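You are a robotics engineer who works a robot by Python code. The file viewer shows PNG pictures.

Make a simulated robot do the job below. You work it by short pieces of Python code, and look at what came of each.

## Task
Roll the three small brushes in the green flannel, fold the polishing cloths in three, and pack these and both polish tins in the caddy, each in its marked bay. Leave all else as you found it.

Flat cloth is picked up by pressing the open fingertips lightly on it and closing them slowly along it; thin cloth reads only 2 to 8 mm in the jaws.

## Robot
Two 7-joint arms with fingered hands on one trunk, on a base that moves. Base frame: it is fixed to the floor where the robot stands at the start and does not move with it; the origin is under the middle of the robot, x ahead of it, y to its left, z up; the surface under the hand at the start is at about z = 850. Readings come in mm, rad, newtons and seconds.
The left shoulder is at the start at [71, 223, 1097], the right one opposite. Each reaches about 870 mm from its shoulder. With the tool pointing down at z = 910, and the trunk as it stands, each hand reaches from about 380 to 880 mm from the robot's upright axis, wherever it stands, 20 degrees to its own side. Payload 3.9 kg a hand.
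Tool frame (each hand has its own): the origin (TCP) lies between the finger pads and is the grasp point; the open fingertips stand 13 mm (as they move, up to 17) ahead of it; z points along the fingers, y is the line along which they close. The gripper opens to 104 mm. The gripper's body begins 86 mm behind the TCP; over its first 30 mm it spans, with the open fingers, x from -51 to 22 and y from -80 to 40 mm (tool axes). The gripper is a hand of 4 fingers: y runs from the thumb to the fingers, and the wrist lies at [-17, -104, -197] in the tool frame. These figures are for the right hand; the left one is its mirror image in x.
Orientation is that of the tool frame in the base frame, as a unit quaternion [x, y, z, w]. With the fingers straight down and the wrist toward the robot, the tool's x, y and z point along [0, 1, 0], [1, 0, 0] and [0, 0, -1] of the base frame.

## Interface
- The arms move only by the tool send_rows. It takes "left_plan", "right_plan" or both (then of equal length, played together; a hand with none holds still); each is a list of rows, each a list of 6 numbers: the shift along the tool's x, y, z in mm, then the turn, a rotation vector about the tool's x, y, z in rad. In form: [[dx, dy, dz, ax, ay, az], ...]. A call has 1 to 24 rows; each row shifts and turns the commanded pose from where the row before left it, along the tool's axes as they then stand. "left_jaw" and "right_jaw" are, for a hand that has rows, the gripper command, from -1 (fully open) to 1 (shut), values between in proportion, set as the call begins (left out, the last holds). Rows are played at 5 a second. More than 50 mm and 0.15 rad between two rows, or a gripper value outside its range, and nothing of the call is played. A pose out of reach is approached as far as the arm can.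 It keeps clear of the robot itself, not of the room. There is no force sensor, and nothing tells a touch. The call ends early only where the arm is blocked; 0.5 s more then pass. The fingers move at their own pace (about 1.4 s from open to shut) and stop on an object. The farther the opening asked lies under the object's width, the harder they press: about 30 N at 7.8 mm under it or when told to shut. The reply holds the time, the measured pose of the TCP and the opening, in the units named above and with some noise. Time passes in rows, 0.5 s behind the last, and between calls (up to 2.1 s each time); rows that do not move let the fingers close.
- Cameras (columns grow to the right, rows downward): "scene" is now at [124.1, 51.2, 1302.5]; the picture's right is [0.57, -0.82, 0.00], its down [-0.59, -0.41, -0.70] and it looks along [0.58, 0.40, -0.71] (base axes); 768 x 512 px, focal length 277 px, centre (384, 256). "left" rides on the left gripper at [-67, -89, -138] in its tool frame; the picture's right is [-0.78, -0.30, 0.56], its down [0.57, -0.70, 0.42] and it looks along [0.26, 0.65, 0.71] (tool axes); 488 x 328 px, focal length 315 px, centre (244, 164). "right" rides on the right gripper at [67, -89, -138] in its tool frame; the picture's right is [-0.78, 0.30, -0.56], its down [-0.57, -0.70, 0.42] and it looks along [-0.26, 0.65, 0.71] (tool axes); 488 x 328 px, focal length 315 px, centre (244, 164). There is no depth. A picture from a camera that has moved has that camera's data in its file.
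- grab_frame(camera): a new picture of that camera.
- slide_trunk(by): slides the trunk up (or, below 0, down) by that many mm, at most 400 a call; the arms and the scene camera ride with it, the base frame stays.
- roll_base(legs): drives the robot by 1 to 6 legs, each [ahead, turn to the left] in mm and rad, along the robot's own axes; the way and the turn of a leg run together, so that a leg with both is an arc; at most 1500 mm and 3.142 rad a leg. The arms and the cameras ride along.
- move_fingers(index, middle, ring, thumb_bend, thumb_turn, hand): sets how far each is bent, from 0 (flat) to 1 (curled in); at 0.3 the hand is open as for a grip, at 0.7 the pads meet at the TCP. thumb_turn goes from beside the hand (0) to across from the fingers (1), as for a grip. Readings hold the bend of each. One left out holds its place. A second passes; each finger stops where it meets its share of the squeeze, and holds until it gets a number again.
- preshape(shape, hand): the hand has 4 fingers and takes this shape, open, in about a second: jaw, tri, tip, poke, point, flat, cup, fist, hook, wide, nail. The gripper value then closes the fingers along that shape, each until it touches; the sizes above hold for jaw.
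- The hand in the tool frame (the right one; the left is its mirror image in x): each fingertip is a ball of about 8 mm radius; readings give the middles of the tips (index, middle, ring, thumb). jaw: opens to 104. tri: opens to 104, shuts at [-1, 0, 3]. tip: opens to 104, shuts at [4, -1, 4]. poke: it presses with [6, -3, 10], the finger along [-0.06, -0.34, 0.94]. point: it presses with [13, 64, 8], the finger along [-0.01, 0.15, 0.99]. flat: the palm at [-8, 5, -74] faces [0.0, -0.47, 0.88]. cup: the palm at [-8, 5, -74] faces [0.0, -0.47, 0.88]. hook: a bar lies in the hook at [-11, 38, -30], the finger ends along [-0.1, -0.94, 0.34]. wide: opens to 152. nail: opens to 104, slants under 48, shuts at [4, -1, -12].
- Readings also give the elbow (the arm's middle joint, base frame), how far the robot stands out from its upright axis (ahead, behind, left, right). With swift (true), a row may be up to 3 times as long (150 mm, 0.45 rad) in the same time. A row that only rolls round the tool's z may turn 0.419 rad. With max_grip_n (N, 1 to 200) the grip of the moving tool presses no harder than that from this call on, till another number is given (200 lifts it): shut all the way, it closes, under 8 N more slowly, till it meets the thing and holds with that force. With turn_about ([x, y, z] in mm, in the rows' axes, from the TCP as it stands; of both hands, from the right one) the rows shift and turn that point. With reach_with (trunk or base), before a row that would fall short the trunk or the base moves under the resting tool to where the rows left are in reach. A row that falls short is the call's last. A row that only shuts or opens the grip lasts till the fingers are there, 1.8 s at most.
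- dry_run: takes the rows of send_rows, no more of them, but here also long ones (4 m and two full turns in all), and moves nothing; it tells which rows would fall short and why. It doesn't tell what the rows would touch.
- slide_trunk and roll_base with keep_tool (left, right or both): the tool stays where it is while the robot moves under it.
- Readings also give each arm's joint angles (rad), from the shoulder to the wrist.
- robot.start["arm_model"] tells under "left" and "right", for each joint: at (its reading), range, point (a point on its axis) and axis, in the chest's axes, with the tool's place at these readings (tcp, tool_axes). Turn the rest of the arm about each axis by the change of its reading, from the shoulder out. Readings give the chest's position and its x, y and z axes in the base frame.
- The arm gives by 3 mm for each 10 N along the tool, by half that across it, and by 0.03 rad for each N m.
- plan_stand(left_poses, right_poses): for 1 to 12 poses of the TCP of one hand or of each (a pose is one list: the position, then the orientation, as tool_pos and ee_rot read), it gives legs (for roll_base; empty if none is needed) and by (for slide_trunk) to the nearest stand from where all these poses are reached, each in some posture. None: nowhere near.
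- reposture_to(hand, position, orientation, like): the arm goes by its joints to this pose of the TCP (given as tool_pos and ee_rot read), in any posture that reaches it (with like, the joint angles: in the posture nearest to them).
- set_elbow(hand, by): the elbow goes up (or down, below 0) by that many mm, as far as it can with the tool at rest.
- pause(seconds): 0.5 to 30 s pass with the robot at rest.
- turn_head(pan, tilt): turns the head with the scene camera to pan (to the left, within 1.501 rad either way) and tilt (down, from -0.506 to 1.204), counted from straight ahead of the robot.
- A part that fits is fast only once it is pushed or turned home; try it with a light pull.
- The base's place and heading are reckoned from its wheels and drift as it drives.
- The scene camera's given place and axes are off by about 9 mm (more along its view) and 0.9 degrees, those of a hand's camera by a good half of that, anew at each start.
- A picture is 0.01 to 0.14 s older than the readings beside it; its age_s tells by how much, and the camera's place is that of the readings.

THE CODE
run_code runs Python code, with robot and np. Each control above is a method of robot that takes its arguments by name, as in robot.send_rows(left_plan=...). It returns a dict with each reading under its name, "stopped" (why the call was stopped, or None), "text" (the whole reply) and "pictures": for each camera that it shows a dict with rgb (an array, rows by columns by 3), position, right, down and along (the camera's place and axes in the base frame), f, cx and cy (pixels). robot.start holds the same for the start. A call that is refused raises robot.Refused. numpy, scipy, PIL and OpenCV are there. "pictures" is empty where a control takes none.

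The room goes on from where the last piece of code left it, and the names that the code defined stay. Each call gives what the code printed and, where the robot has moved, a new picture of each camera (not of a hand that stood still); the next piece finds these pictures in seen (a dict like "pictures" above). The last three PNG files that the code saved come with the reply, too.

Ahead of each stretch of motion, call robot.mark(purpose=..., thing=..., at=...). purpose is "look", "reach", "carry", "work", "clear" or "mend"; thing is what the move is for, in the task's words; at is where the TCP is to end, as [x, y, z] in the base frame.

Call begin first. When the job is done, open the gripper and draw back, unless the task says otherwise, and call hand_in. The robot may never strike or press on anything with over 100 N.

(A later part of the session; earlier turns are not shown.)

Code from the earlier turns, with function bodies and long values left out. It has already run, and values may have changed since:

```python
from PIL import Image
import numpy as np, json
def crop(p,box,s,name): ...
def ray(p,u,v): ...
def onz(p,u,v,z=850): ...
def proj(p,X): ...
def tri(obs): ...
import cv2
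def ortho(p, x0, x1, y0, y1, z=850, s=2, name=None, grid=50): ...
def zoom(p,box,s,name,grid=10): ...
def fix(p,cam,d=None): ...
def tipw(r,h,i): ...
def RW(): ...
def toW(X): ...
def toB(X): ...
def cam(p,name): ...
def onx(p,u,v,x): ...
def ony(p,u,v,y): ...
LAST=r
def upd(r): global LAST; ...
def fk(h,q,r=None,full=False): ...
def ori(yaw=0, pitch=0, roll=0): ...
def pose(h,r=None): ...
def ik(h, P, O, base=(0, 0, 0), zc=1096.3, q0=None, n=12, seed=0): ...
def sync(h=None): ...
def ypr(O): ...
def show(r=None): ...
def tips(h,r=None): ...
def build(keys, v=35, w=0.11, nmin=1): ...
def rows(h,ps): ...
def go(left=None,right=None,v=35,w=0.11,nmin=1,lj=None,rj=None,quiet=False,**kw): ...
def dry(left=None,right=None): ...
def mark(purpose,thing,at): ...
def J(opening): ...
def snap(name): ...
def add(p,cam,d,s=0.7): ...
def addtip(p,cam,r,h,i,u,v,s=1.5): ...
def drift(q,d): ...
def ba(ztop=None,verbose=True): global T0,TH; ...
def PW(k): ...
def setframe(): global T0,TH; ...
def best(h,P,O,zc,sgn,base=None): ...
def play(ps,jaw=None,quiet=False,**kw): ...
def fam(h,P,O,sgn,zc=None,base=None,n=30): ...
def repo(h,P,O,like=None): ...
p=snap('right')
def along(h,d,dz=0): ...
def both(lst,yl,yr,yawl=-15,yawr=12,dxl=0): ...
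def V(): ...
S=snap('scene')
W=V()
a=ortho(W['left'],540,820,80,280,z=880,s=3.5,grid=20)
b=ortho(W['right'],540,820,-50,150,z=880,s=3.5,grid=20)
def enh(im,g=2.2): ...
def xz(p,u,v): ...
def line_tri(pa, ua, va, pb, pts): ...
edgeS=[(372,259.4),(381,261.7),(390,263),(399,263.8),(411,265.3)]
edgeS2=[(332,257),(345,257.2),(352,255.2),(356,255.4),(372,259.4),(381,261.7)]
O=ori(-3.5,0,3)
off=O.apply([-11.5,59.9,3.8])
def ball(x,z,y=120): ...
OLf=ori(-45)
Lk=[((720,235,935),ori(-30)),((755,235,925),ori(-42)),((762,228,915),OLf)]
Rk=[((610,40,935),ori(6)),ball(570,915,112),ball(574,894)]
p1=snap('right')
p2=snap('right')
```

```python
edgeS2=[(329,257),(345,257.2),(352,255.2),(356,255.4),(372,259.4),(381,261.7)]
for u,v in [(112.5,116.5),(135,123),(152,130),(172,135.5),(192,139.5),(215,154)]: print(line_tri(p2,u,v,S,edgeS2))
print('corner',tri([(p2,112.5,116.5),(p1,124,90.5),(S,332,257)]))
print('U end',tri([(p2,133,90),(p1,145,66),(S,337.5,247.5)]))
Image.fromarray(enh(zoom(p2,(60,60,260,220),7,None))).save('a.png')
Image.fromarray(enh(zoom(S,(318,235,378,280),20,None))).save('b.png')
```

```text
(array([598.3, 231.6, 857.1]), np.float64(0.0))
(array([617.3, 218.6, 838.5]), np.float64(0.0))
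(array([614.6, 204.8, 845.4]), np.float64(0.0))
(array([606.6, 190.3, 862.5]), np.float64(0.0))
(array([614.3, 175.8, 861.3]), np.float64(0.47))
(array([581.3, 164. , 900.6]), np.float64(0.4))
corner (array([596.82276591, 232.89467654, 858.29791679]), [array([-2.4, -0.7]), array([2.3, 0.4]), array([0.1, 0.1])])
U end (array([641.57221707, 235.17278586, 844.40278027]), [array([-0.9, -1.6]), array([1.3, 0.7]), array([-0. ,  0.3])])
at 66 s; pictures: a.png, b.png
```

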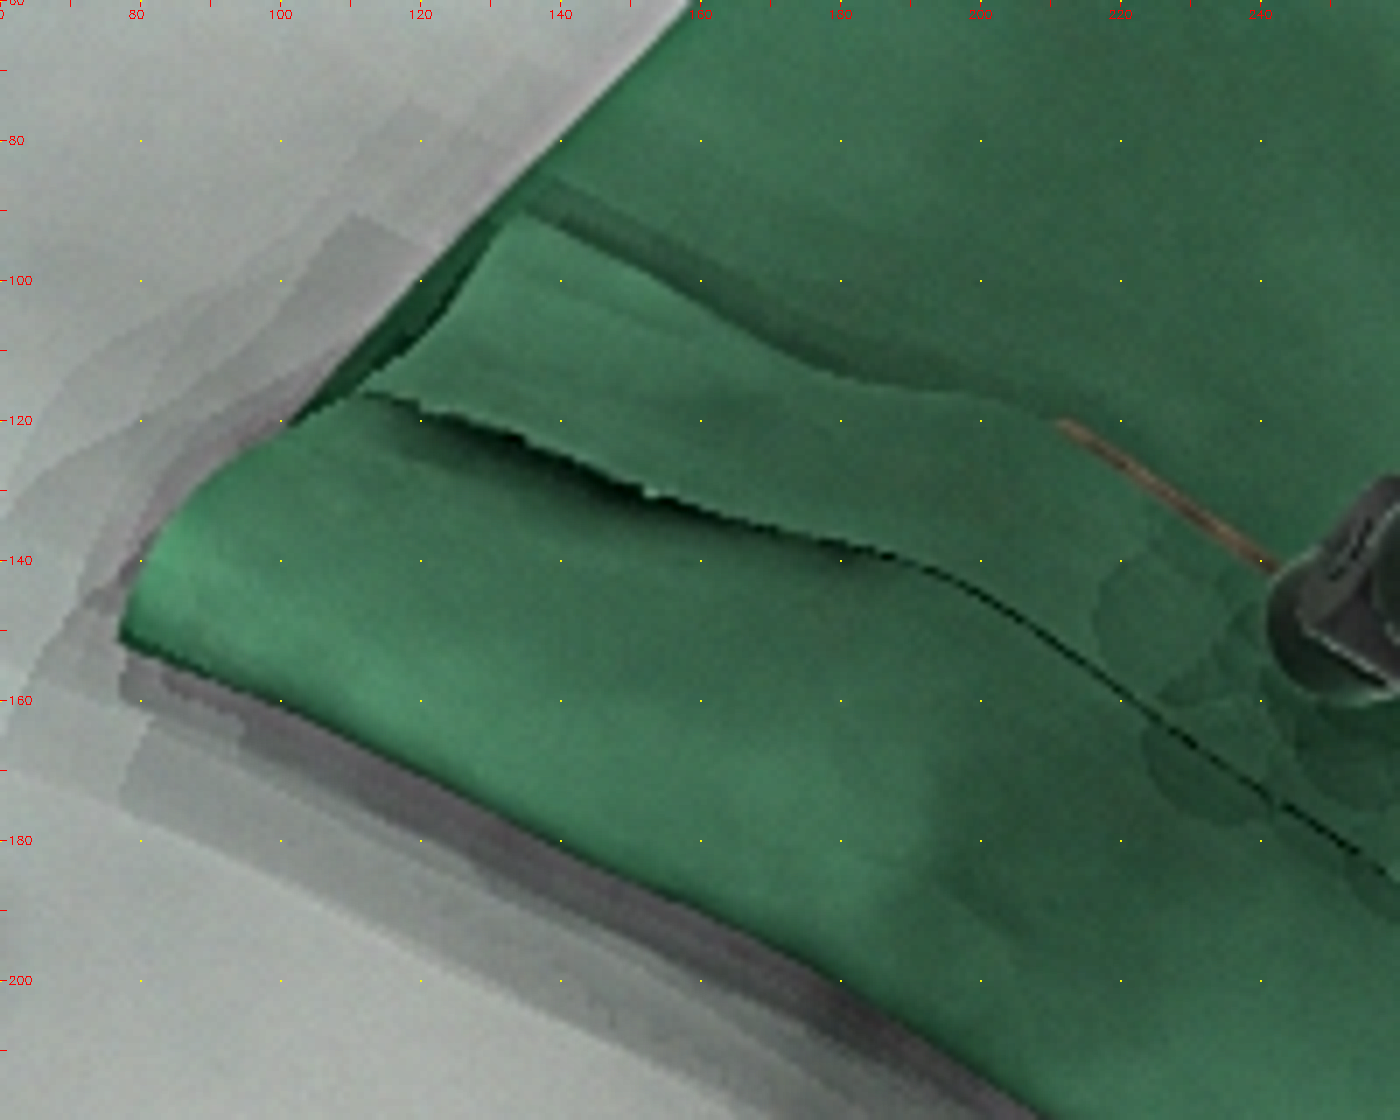

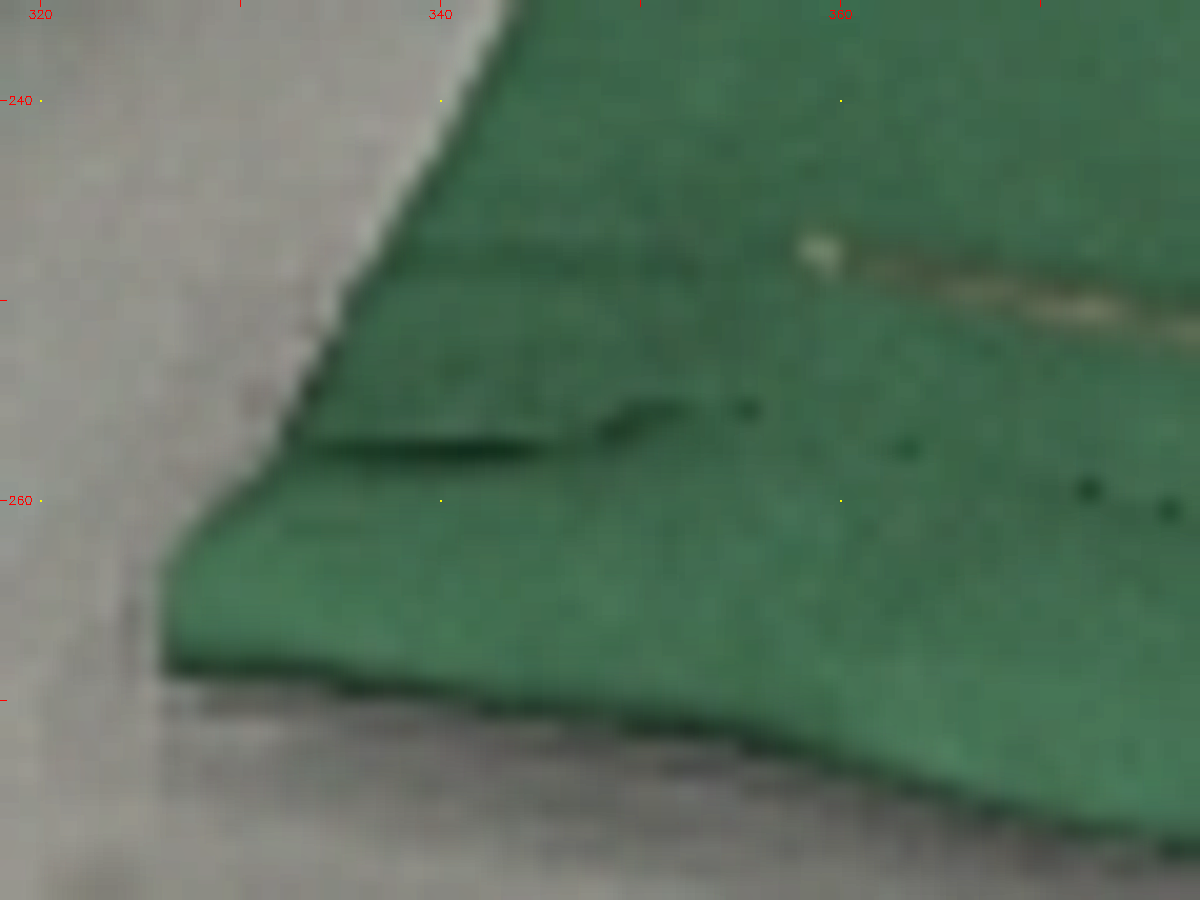

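```python
for u,v in [(135,123),(152,130),(172,135.5),(192,139.5)]: print(onx(p2,u,v,595).round(1))
mark('mend','green flannel',(520,215,866))
r=upd(robot.preshape(shape='tip',hand='left')); ti=np.array(r['left_fingertips'][0]); print(ti)
Op=ori(-5,-8,0)
def lb(x,y,z,O=None): O=O or Op; return (np.array([x,y,z])-O.apply(ti),O)
Lk=[((690,275,950),ori(-30)),((560,250,935),ori(-10,-4)),lb(580,205,884)]
Rk=[((560,60,935),ori(10)),((690,-5,940),ori(30)),((757,-10,915),ori(45))]
dry(Lk,Rk)
go(Lk,Rk,v=[32,36,22],rj=J(36))
print(tips('left').round(1))
p=snap('left'); Image.fromarray(enh(zoom(p,(180,40,420,260),5,None))).save('a.png')
```

```text
[595.  216.  868.2]
[595.  204.1 871.1]
[595.  191.1 877.2]
[595.  178.7 884.6]
[-11.7  58.3   3.1]
right hand would fall short: row 3 (row 3: joint 7 at its end (1 is at the shoulder); short by 35.0 mm and 0.122 rad; another posture of the arm reaches the last pose; with reach_with the robot looks for a place from which the rows are in reach)
STOPPED: None ['right hand out of reach, approached as far as the arm can: row 11 (row 11: joint 7 at its end (1 is at the shoulder); short by 22.0 mm and 0.087 rad)']
left [525.  224.5 901.6] ypr [-5.8 -7.5 -0.1] err [0. 0. 0.] open 103.8 tip bend [0.31, 0.93, 0.95, 0.3, 0.98] 
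    q [ 0.44  1.06 -0.66  2.28  0.74 -1.36  0.85] elb [ 180.  473. 1056.]
right [731.5  -9.7 932.2] ypr [37.2  0.5 -0.5] err [0. 0. 0.] open 35.4 jaw bend [0.56, 0.56, 0.56, 0.56, 1.0] 
    q [ 1.32  0.93 -1.33  1.29 -1.64  0.78 -3.01] elb [ 428. -336. 1180.]
t 69.8 base [49. -9.] 0.127 chest z 1176.4
Traceback (most recent call last):
  File "code42", line 10, in <module>
    go(Lk,Rk,v=[32,36,22],rj=J(36))
    ~~^^^^^^^^^^^^^^^^^^^^^^^^^^^^^
  File "code10", line 60, in go
    return play(build(keys,v,w,nmin),{h:j for h,j in (('left',lj),('right',rj)) if j is not None},quiet,**kw)
  File "code27", line 12, in play
    show(); raise RuntimeError('stopped')
            ^^^^^^^^^^^^^^^^^^^^^^^^^^^^^
RuntimeError: stopped
at 70 s; pictures: scene, right, left
```

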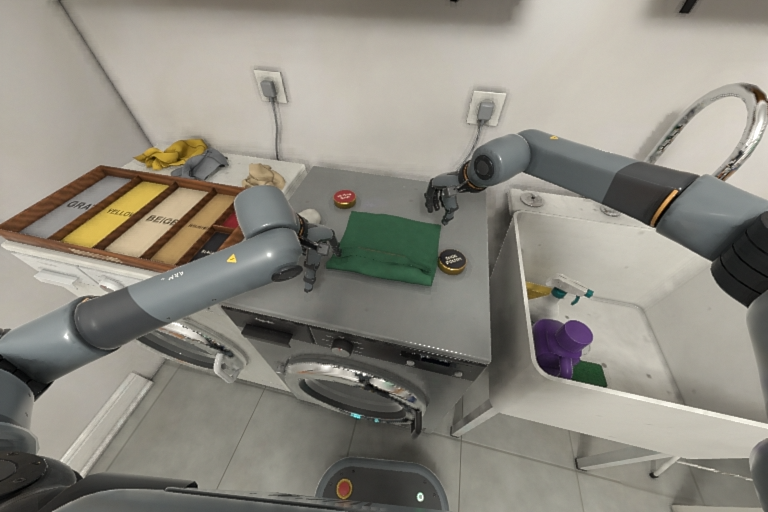

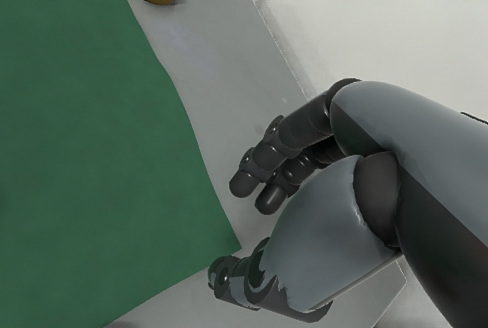

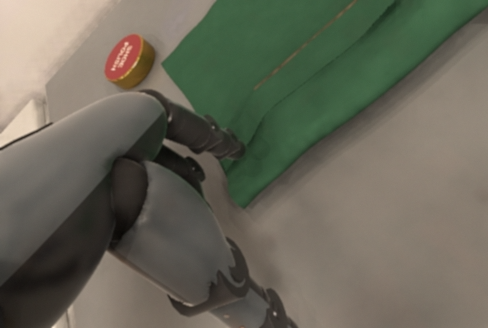

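```python
def check(ps):
    hs=list(ps); n=len(ps[hs[0]]); idx=sorted(set(np.linspace(0,n-1,min(n,24)).round().astype(int)))
    d=robot.dry_run(**{h+'_plan':rows(h,[ps[h][i] for i in idx]) for h in hs})
    if 'every row is in reach' not in d['text'] or 'fall short' in d['text']:
        raise RuntimeError('DRY: '+'\n'.join(l for l in d['text'].split('\n') if 'fingertips at' not in l))
def go(left=None,right=None,v=35,w=0.11,nmin=1,lj=None,rj=None,quiet=False,chk=True,**kw):
    keys={h:k for h,k in (('left',left),('right',right)) if k is not None}
    ps=build(keys,v,w,nmin)
    if chk and len(ps[list(ps)[0]])>1: check(ps)
    return play(ps,{h:j for h,j in (('left',lj),('right',rj)) if j is not None},quiet,**kw)
mark('mend','green flannel',lb(600,205,864)[0])
go([lb(580,205,878),lb(582,205,863.5),lb(598,205,863.5)],v=[12,7,6]); print(tips('left').round(1))
p=snap('left'); a=enh(zoom(p,(180,40,400,240),4,None))
go([lb(603,204,878),lb(606,202,892)],v=6); print(tips('left').round(1))
p=snap('left'); b=enh(zoom(p,(180,40,400,240),4,None))
Image.fromarray(np.hstack([a,b])).save('a.png')
S2=snap('scene'); Image.fromarray(enh(zoom(S2,(310,200,460,300),9,None))).save('b.png')
```

```text
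left [543.9 224.4 875.5] ypr [-4.9 -8.1  0.1] err [2.  2.7 0.8] open 103.8 tip bend [0.31, 0.93, 0.95, 0.3, 0.98] 
    q [ 0.47  1.   -0.72  2.18  0.69 -1.34  0.84] elb [ 195.  462. 1041.]
right [731.9  -9.6 931.7] ypr [37.2  0.5 -0.5] err [ 0.4  0.1 -0.5] open 35.4 jaw bend [0.56, 0.56, 0.56, 0.56, 1.0] 
    q [ 1.32  0.93 -1.33  1.29 -1.64  0.78 -3.01] elb [ 428. -332. 1182.]
t 71.4 base [49. -9.] 0.127 chest z 1176.3
[[600.  207.8 864.2]
 [547.2 235.1 921.7]
 [546.9 254.2 930.1]
 [484.7 229.7 882.8]]
left [550.1 220.  904.1] ypr [-4.9 -8.   0.1] err [0.2 1.3 0.9] open 103.8 tip bend [0.31, 0.93, 0.95, 0.3, 0.98] 
    q [ 0.52  1.   -0.69  2.19  0.74 -1.4   0.84] elb [ 210.  462. 1049.]
right [731.9  -9.6 931.7] ypr [37.2  0.5 -0.5] err [ 0.4  0.1 -0.5] open 35.4 jaw bend [0.56, 0.56, 0.56, 0.56, 1.0] 
    q [ 1.32  0.93 -1.33  1.29 -1.64  0.78 -3.01] elb [ 428. -332. 1182.]
t 72.9 base [49. -9.] 0.127 chest z 1176.3
[[606.2 203.4 892.9]
 [553.3 230.6 950.4]
 [553.1 249.7 958.7]
 [490.9 225.3 911.3]]
at 73 s; pictures: scene, left, a.png, b.png
```

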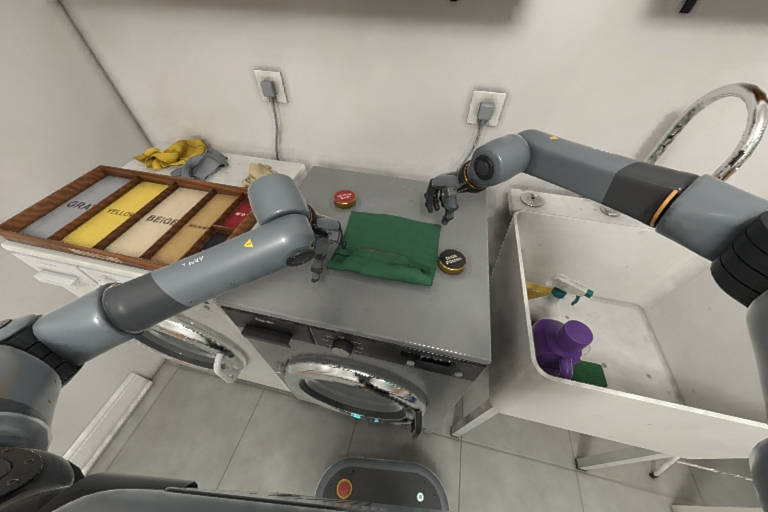

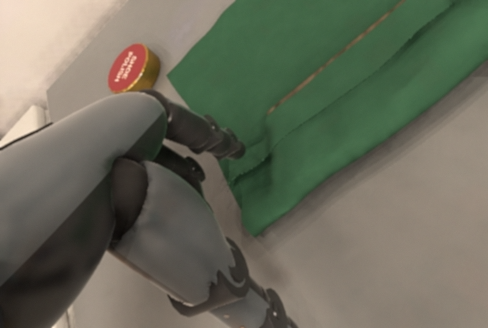

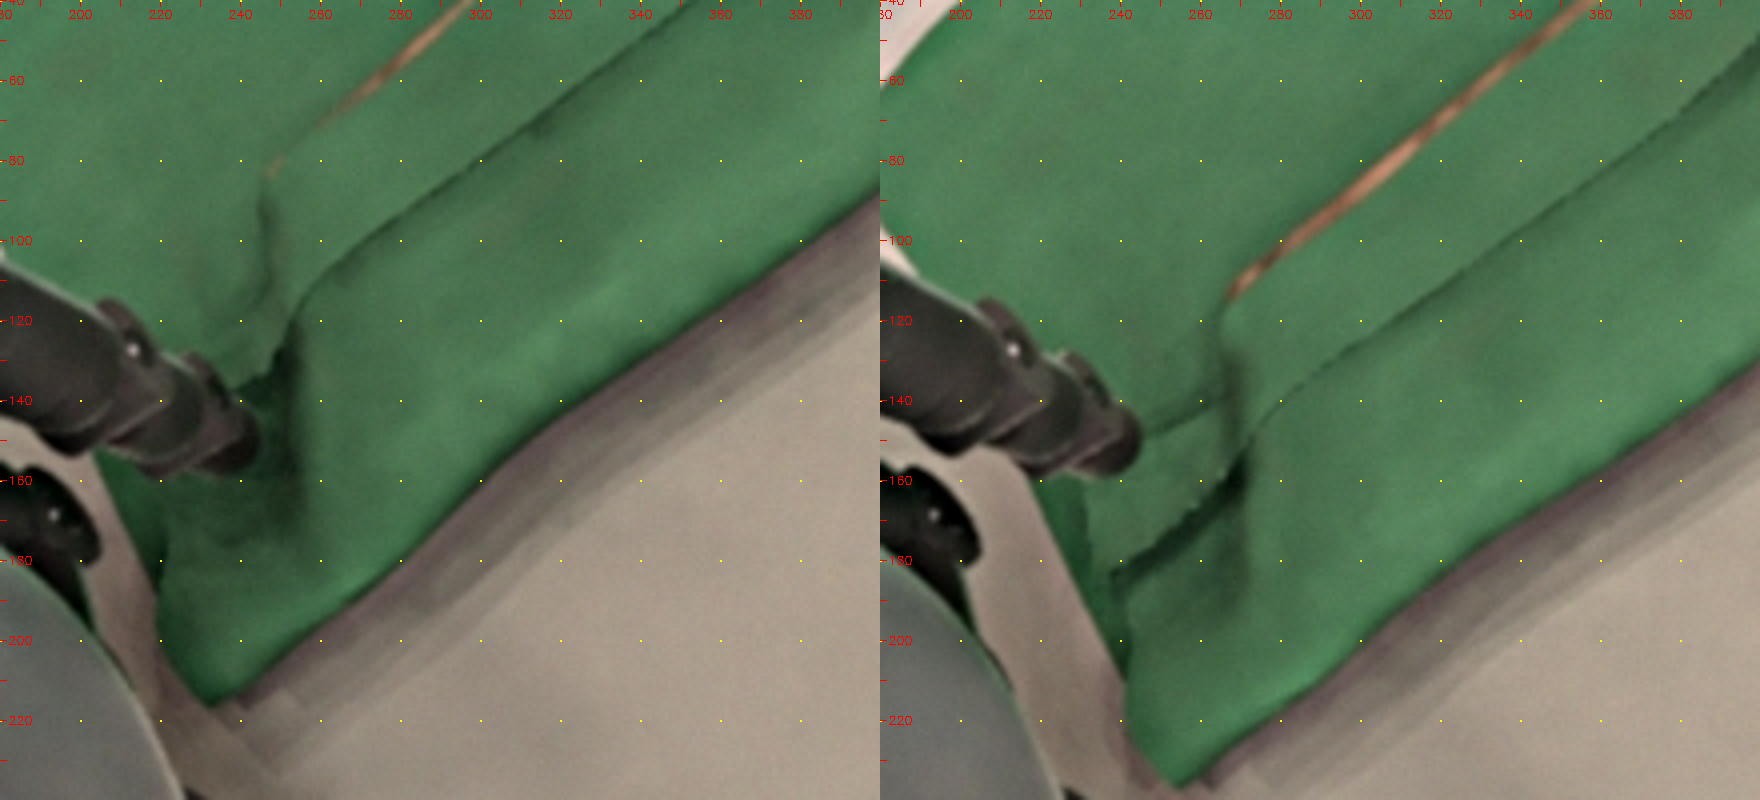

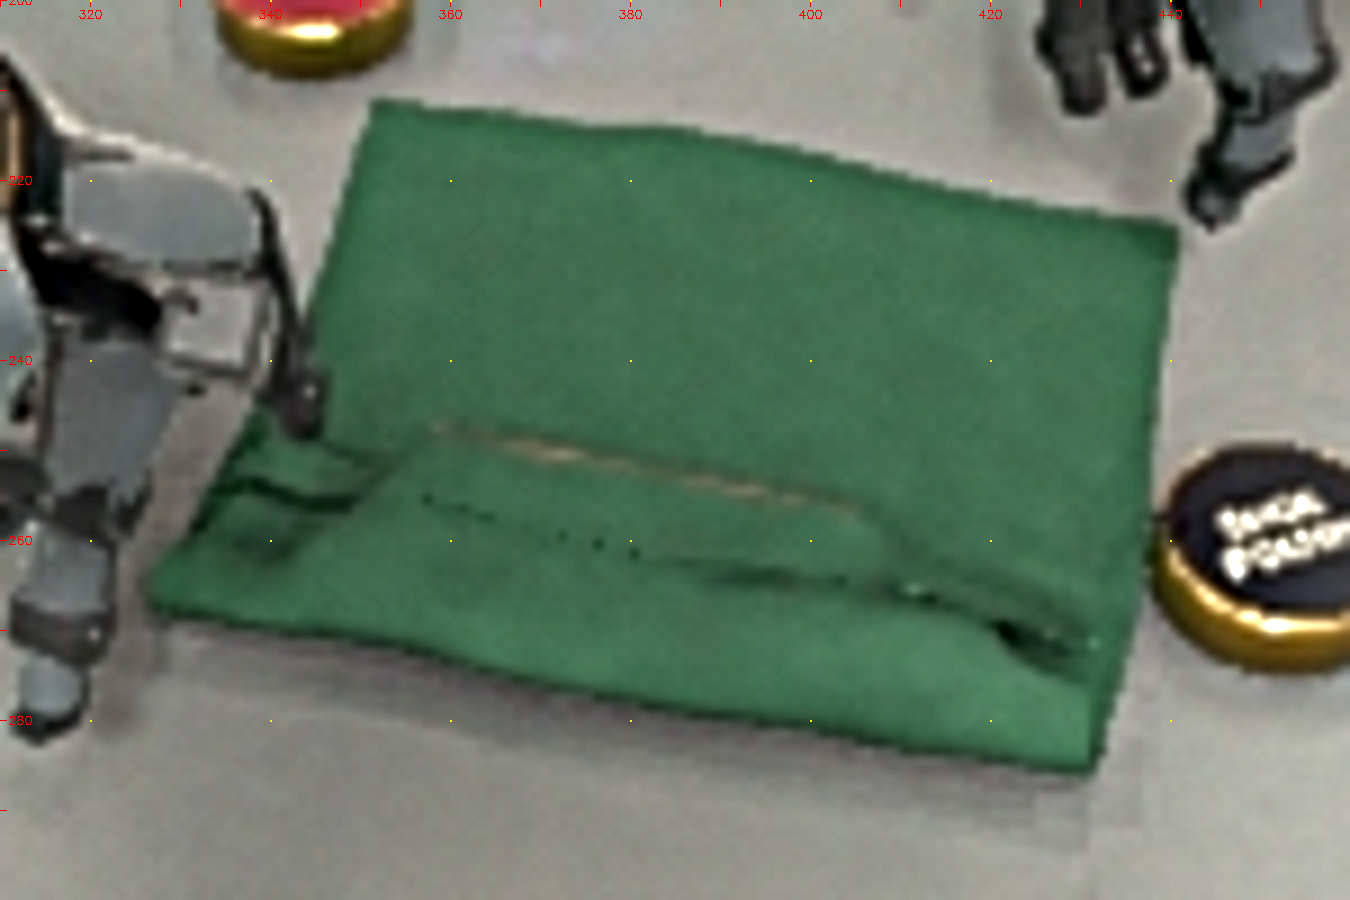

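```python
pa=p
go([lb(590,209,880),lb(589,209,866)],v=[10,7]); print(tips('left').round(1))
pb=snap('left'); Image.fromarray(np.hstack([enh(zoom(pa,(200,110,300,210),9,None)),enh(zoom(pb,(200,80,300,180),9,None))])).save('a.png')
```

```text
left [533.9 227.5 878.4] ypr [-4.9 -8.   0.1] err [1.  1.8 1.2] open 103.8 tip bend [0.31, 0.93, 0.95, 0.3, 0.98] 
    q [ 0.45  1.03 -0.71  2.22  0.69 -1.33  0.85] elb [ 188.  464. 1044.]
right [731.9  -9.6 931.8] ypr [37.2  0.5 -0.5] err [ 0.4  0.1 -0.4] open 35.4 jaw bend [0.56, 0.56, 0.56, 0.56, 1.0] 
    q [ 1.32  0.93 -1.33  1.29 -1.64  0.78 -3.01] elb [ 428. -332. 1182.]
t 74.9 base [49. -9.] 0.127 chest z 1176.0
[[590.  210.9 867.2]
 [537.1 238.2 924.7]
 [536.9 257.2 933. ]
 [474.7 232.8 885.6]]
at 75 s; pictures: scene, left, a.png
```

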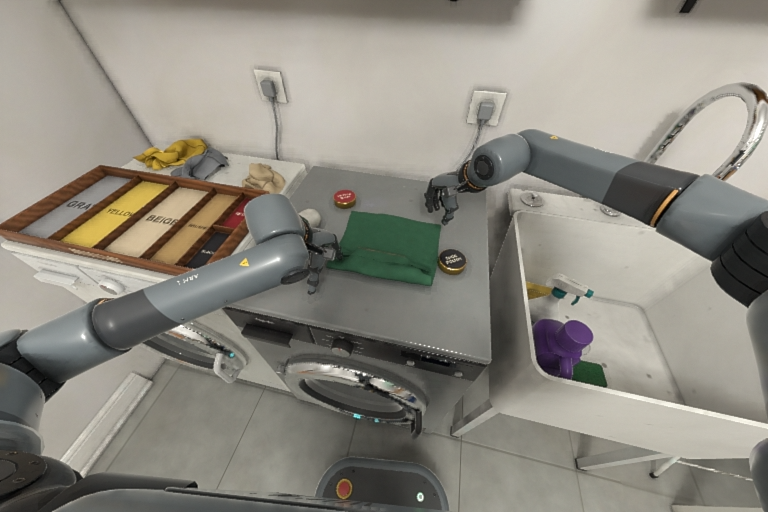

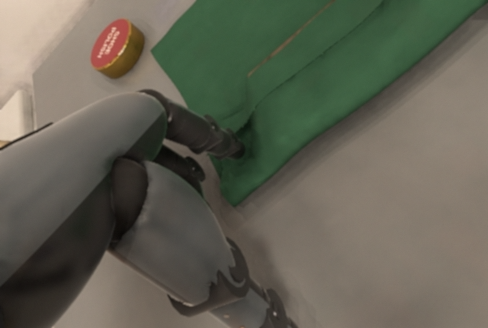

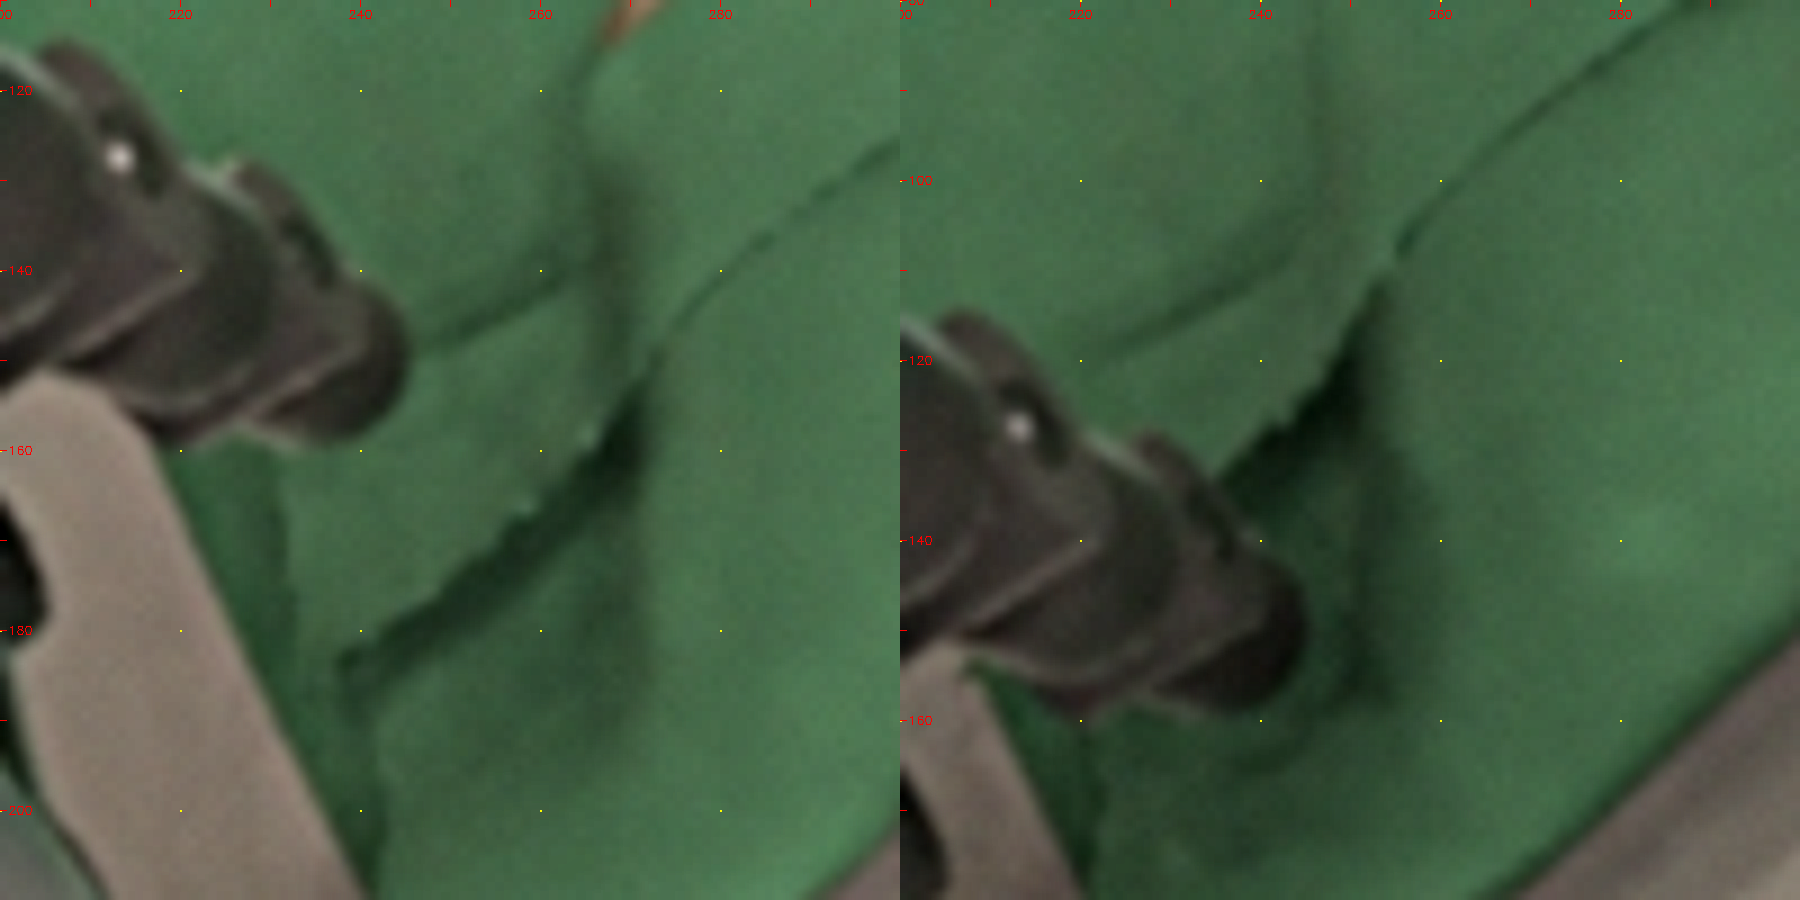

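```python
e=[(226,139),(234.5,133.5),(242,127),(248,120),(253,112),(262,99),(285,82)]
for u,v in [(248,175.5),(253,171),(258,166.5),(266,158),(272,150),(285,137)]: print(line_tri(pa,u,v,pb,e), line_tri(pa,u,v,S2,[(334.5,253.3),(341,254.5),(348,254.8),(351,253.8),(357,255.3),(372,259.4)]))
print('U',line_tri(pa,255,145,pb,[(222,120),(232,116),(243,109)]))
```

```text
(array([584.5, 206.1, 889.7]), np.float64(3.04)) (array([586.6, 207. , 886.4]), np.float64(0.0))
(array([587.9, 202.8, 884.8]), np.float64(0.02)) (array([587.3, 202.6, 885.6]), np.float64(0.0))
(array([591.2, 199.3, 880. ]), np.float64(0.0)) (array([585.6, 197.3, 888.7]), np.float64(0.0))
(array([595.3, 192.1, 875.7]), np.float64(0.01)) (array([586.1, 189.5, 889.5]), np.float64(0.0))
(array([597.4, 185.4, 875.4]), np.float64(0.02)) (array([586.1, 182.8, 892.2]), np.float64(0.0))
(array([589.3, 171.4, 889.4]), np.float64(0.01)) (array([582.1, 170.5, 899.9]), np.float64(0.0))
U (array([619.4, 195.9, 863.4]), np.float64(0.0))
at 75 s; pictures: none, as the robot has not moved
```

```python
go([lb(595,205,871),lb(610,202,879),lb(624,200,884)],v=6); print(tips('left').round(1))
pb=snap('left'); Image.fromarray(enh(zoom(pb,(180,60,400,260),6,None))).save('a.png')
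S2=snap('scene'); Image.fromarray(enh(zoom(S2,(310,200,460,300),9,None))).save('b.png')
```

```text
left [569.5 218.4 895.6] ypr [-4.9 -8.1  0.1] err [1.6 1.8 0.4] open 103.8 tip bend [0.31, 0.93, 0.95, 0.3, 0.98] 
    q [ 0.57  0.96 -0.73  2.11  0.74 -1.38  0.82] elb [ 220.  450. 1044.]
right [731.8  -9.5 931.8] ypr [37.2  0.4 -0.6] err [ 0.3  0.2 -0.4] open 35.4 jaw bend [0.56, 0.56, 0.56, 0.56, 1.0] 
    q [ 1.32  0.93 -1.33  1.29 -1.64  0.78 -3.01] elb [ 428. -332. 1182.]
t 76.9 base [49. -9.] 0.127 chest z 1176.0
[[625.6 201.9 884.3]
 [572.8 229.1 941.8]
 [572.6 248.2 950.2]
 [510.3 223.7 902.9]]
at 77 s; pictures: scene, left, a.png, b.png
```

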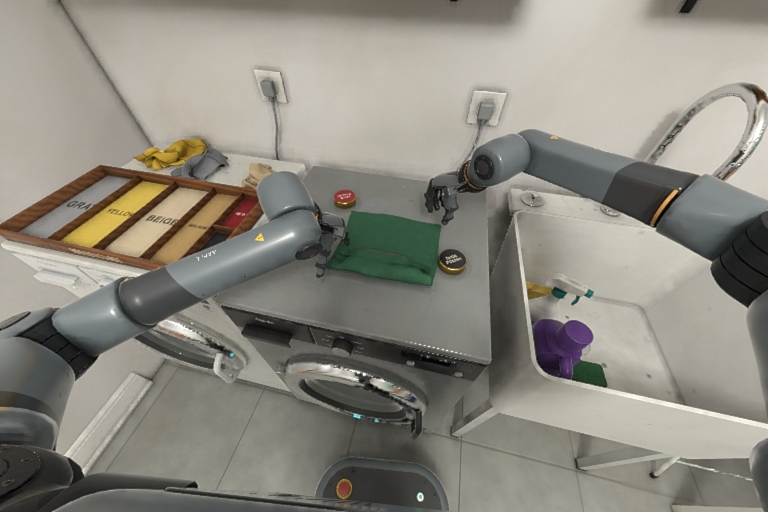

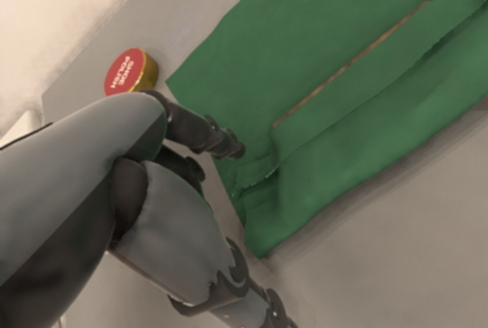

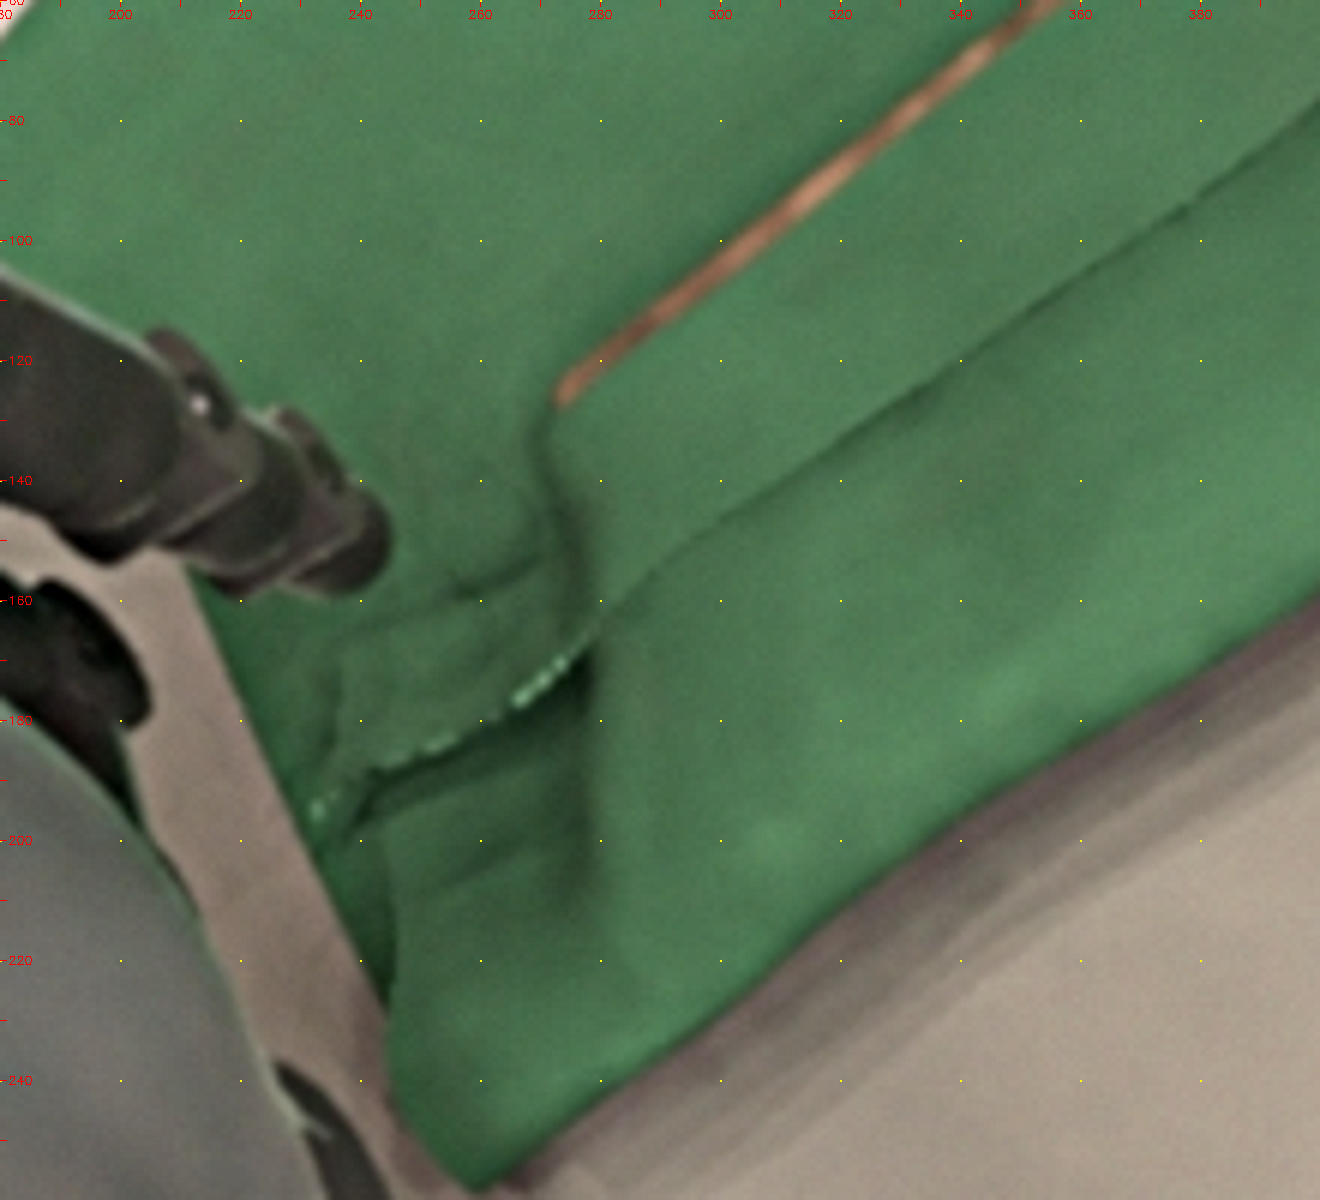

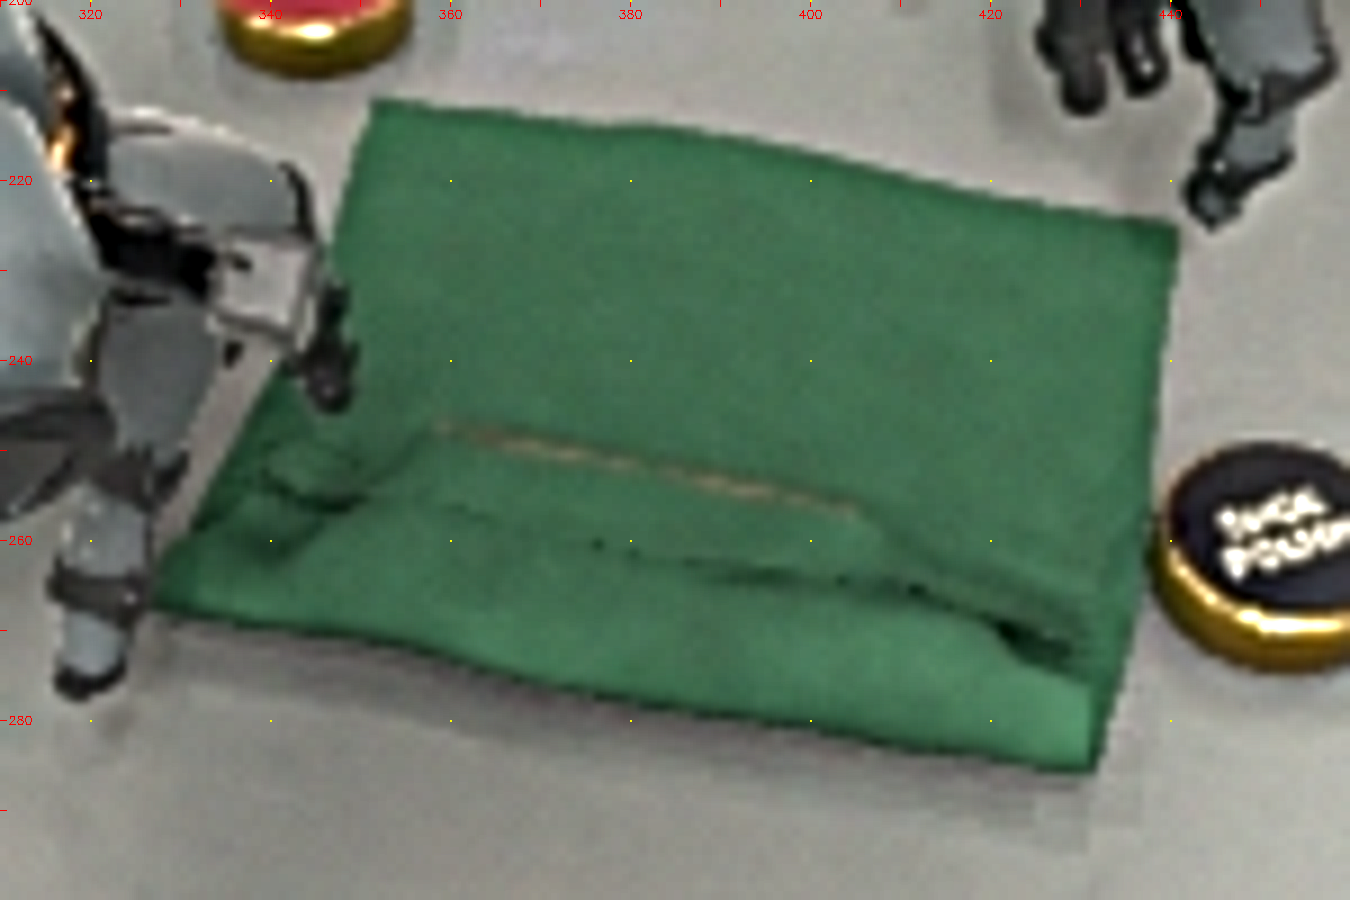

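```python
Op=ori(3,15,0)
th=np.array([0,-30.5,3.3])
def tb(x,y,z,O=None,t=None): O=O or Op; return (np.array([x,y,z])-O.apply(th if t is None else t),O)
mark('mend','green flannel',tb(606,201,865)[0])
go([((590,212,915),ori(0,3)),tb(585,204,886),tb(586,204,865.5)],v=[16,14,7],lj=J(44)); print(tips('left').round(1),LAST['left_fingertips'])
pa=snap('left')
go([tb(605,201,865.5)],v=5); print(tips('left').round(1))
pb=snap('left'); Image.fromarray(np.hstack([enh(zoom(pa,(200,140,360,328),5,None)),enh(zoom(pb,(200,140,360,328),5,None))])).save('a.png')
S2=snap('scene'); Image.fromarray(enh(zoom(S2,(310,200,460,300),9,None))).save('b.png')
```

```text
left [615.3 208.6 876.5] ypr [ 3.2 15.1  0. ] err [ 0.8  3.1 -0.1] open 43.8 tip bend [0.53, 0.93, 0.95, 0.53, 1.0] 
    q [ 0.42  0.86 -0.83  2.05  0.09 -1.1   1.12] elb [ 197.  434. 1002.]
right [731.8  -9.5 931.7] ypr [37.2  0.4 -0.6] err [ 0.3  0.1 -0.5] open 35.4 jaw bend [0.56, 0.56, 0.56, 0.56, 1.0] 
    q [ 1.32  0.93 -1.33  1.29 -1.64  0.77 -3.01] elb [ 428. -332. 1182.]
t 78.9 base [49. -9.] 0.127 chest z 1176.8
[[644.9 201.2 880.5]
 [600.  219.  920.4]
 [592.7 237.3 926.9]
 [585.9 206.8 866.2]] [[-9.0, 29.2, 3.7], [11.3, -2.8, -46.2], [30.0, -7.2, -54.1], [-0.1, -31.1, 2.3]]
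left [634.6 203.9 877.2] ypr [ 3.1 15.1 -0. ] err [1.  1.4 0.6] open 43.8 tip bend [0.53, 0.93, 0.95, 0.53, 1.0] 
    q [ 0.47  0.83 -0.83  1.98  0.11 -1.1   1.1 ] elb [ 209.  427. 1002.]
right [731.8  -9.5 931.8] ypr [37.2  0.5 -0.5] err [ 0.3  0.1 -0.4] open 35.4 jaw bend [0.56, 0.56, 0.56, 0.56, 1.0] 
    q [ 1.32  0.93 -1.33  1.29 -1.64  0.77 -3.01] elb [ 428. -332. 1182.]
t 80.4 base [49. -9.] 0.127 chest z 1176.7
[[664.2 196.5 881.2]
 [619.3 214.4 921.1]
 [611.9 232.7 927.5]
 [605.2 202.1 866.9]]
at 80 s; pictures: scene, left, a.png, b.png
```

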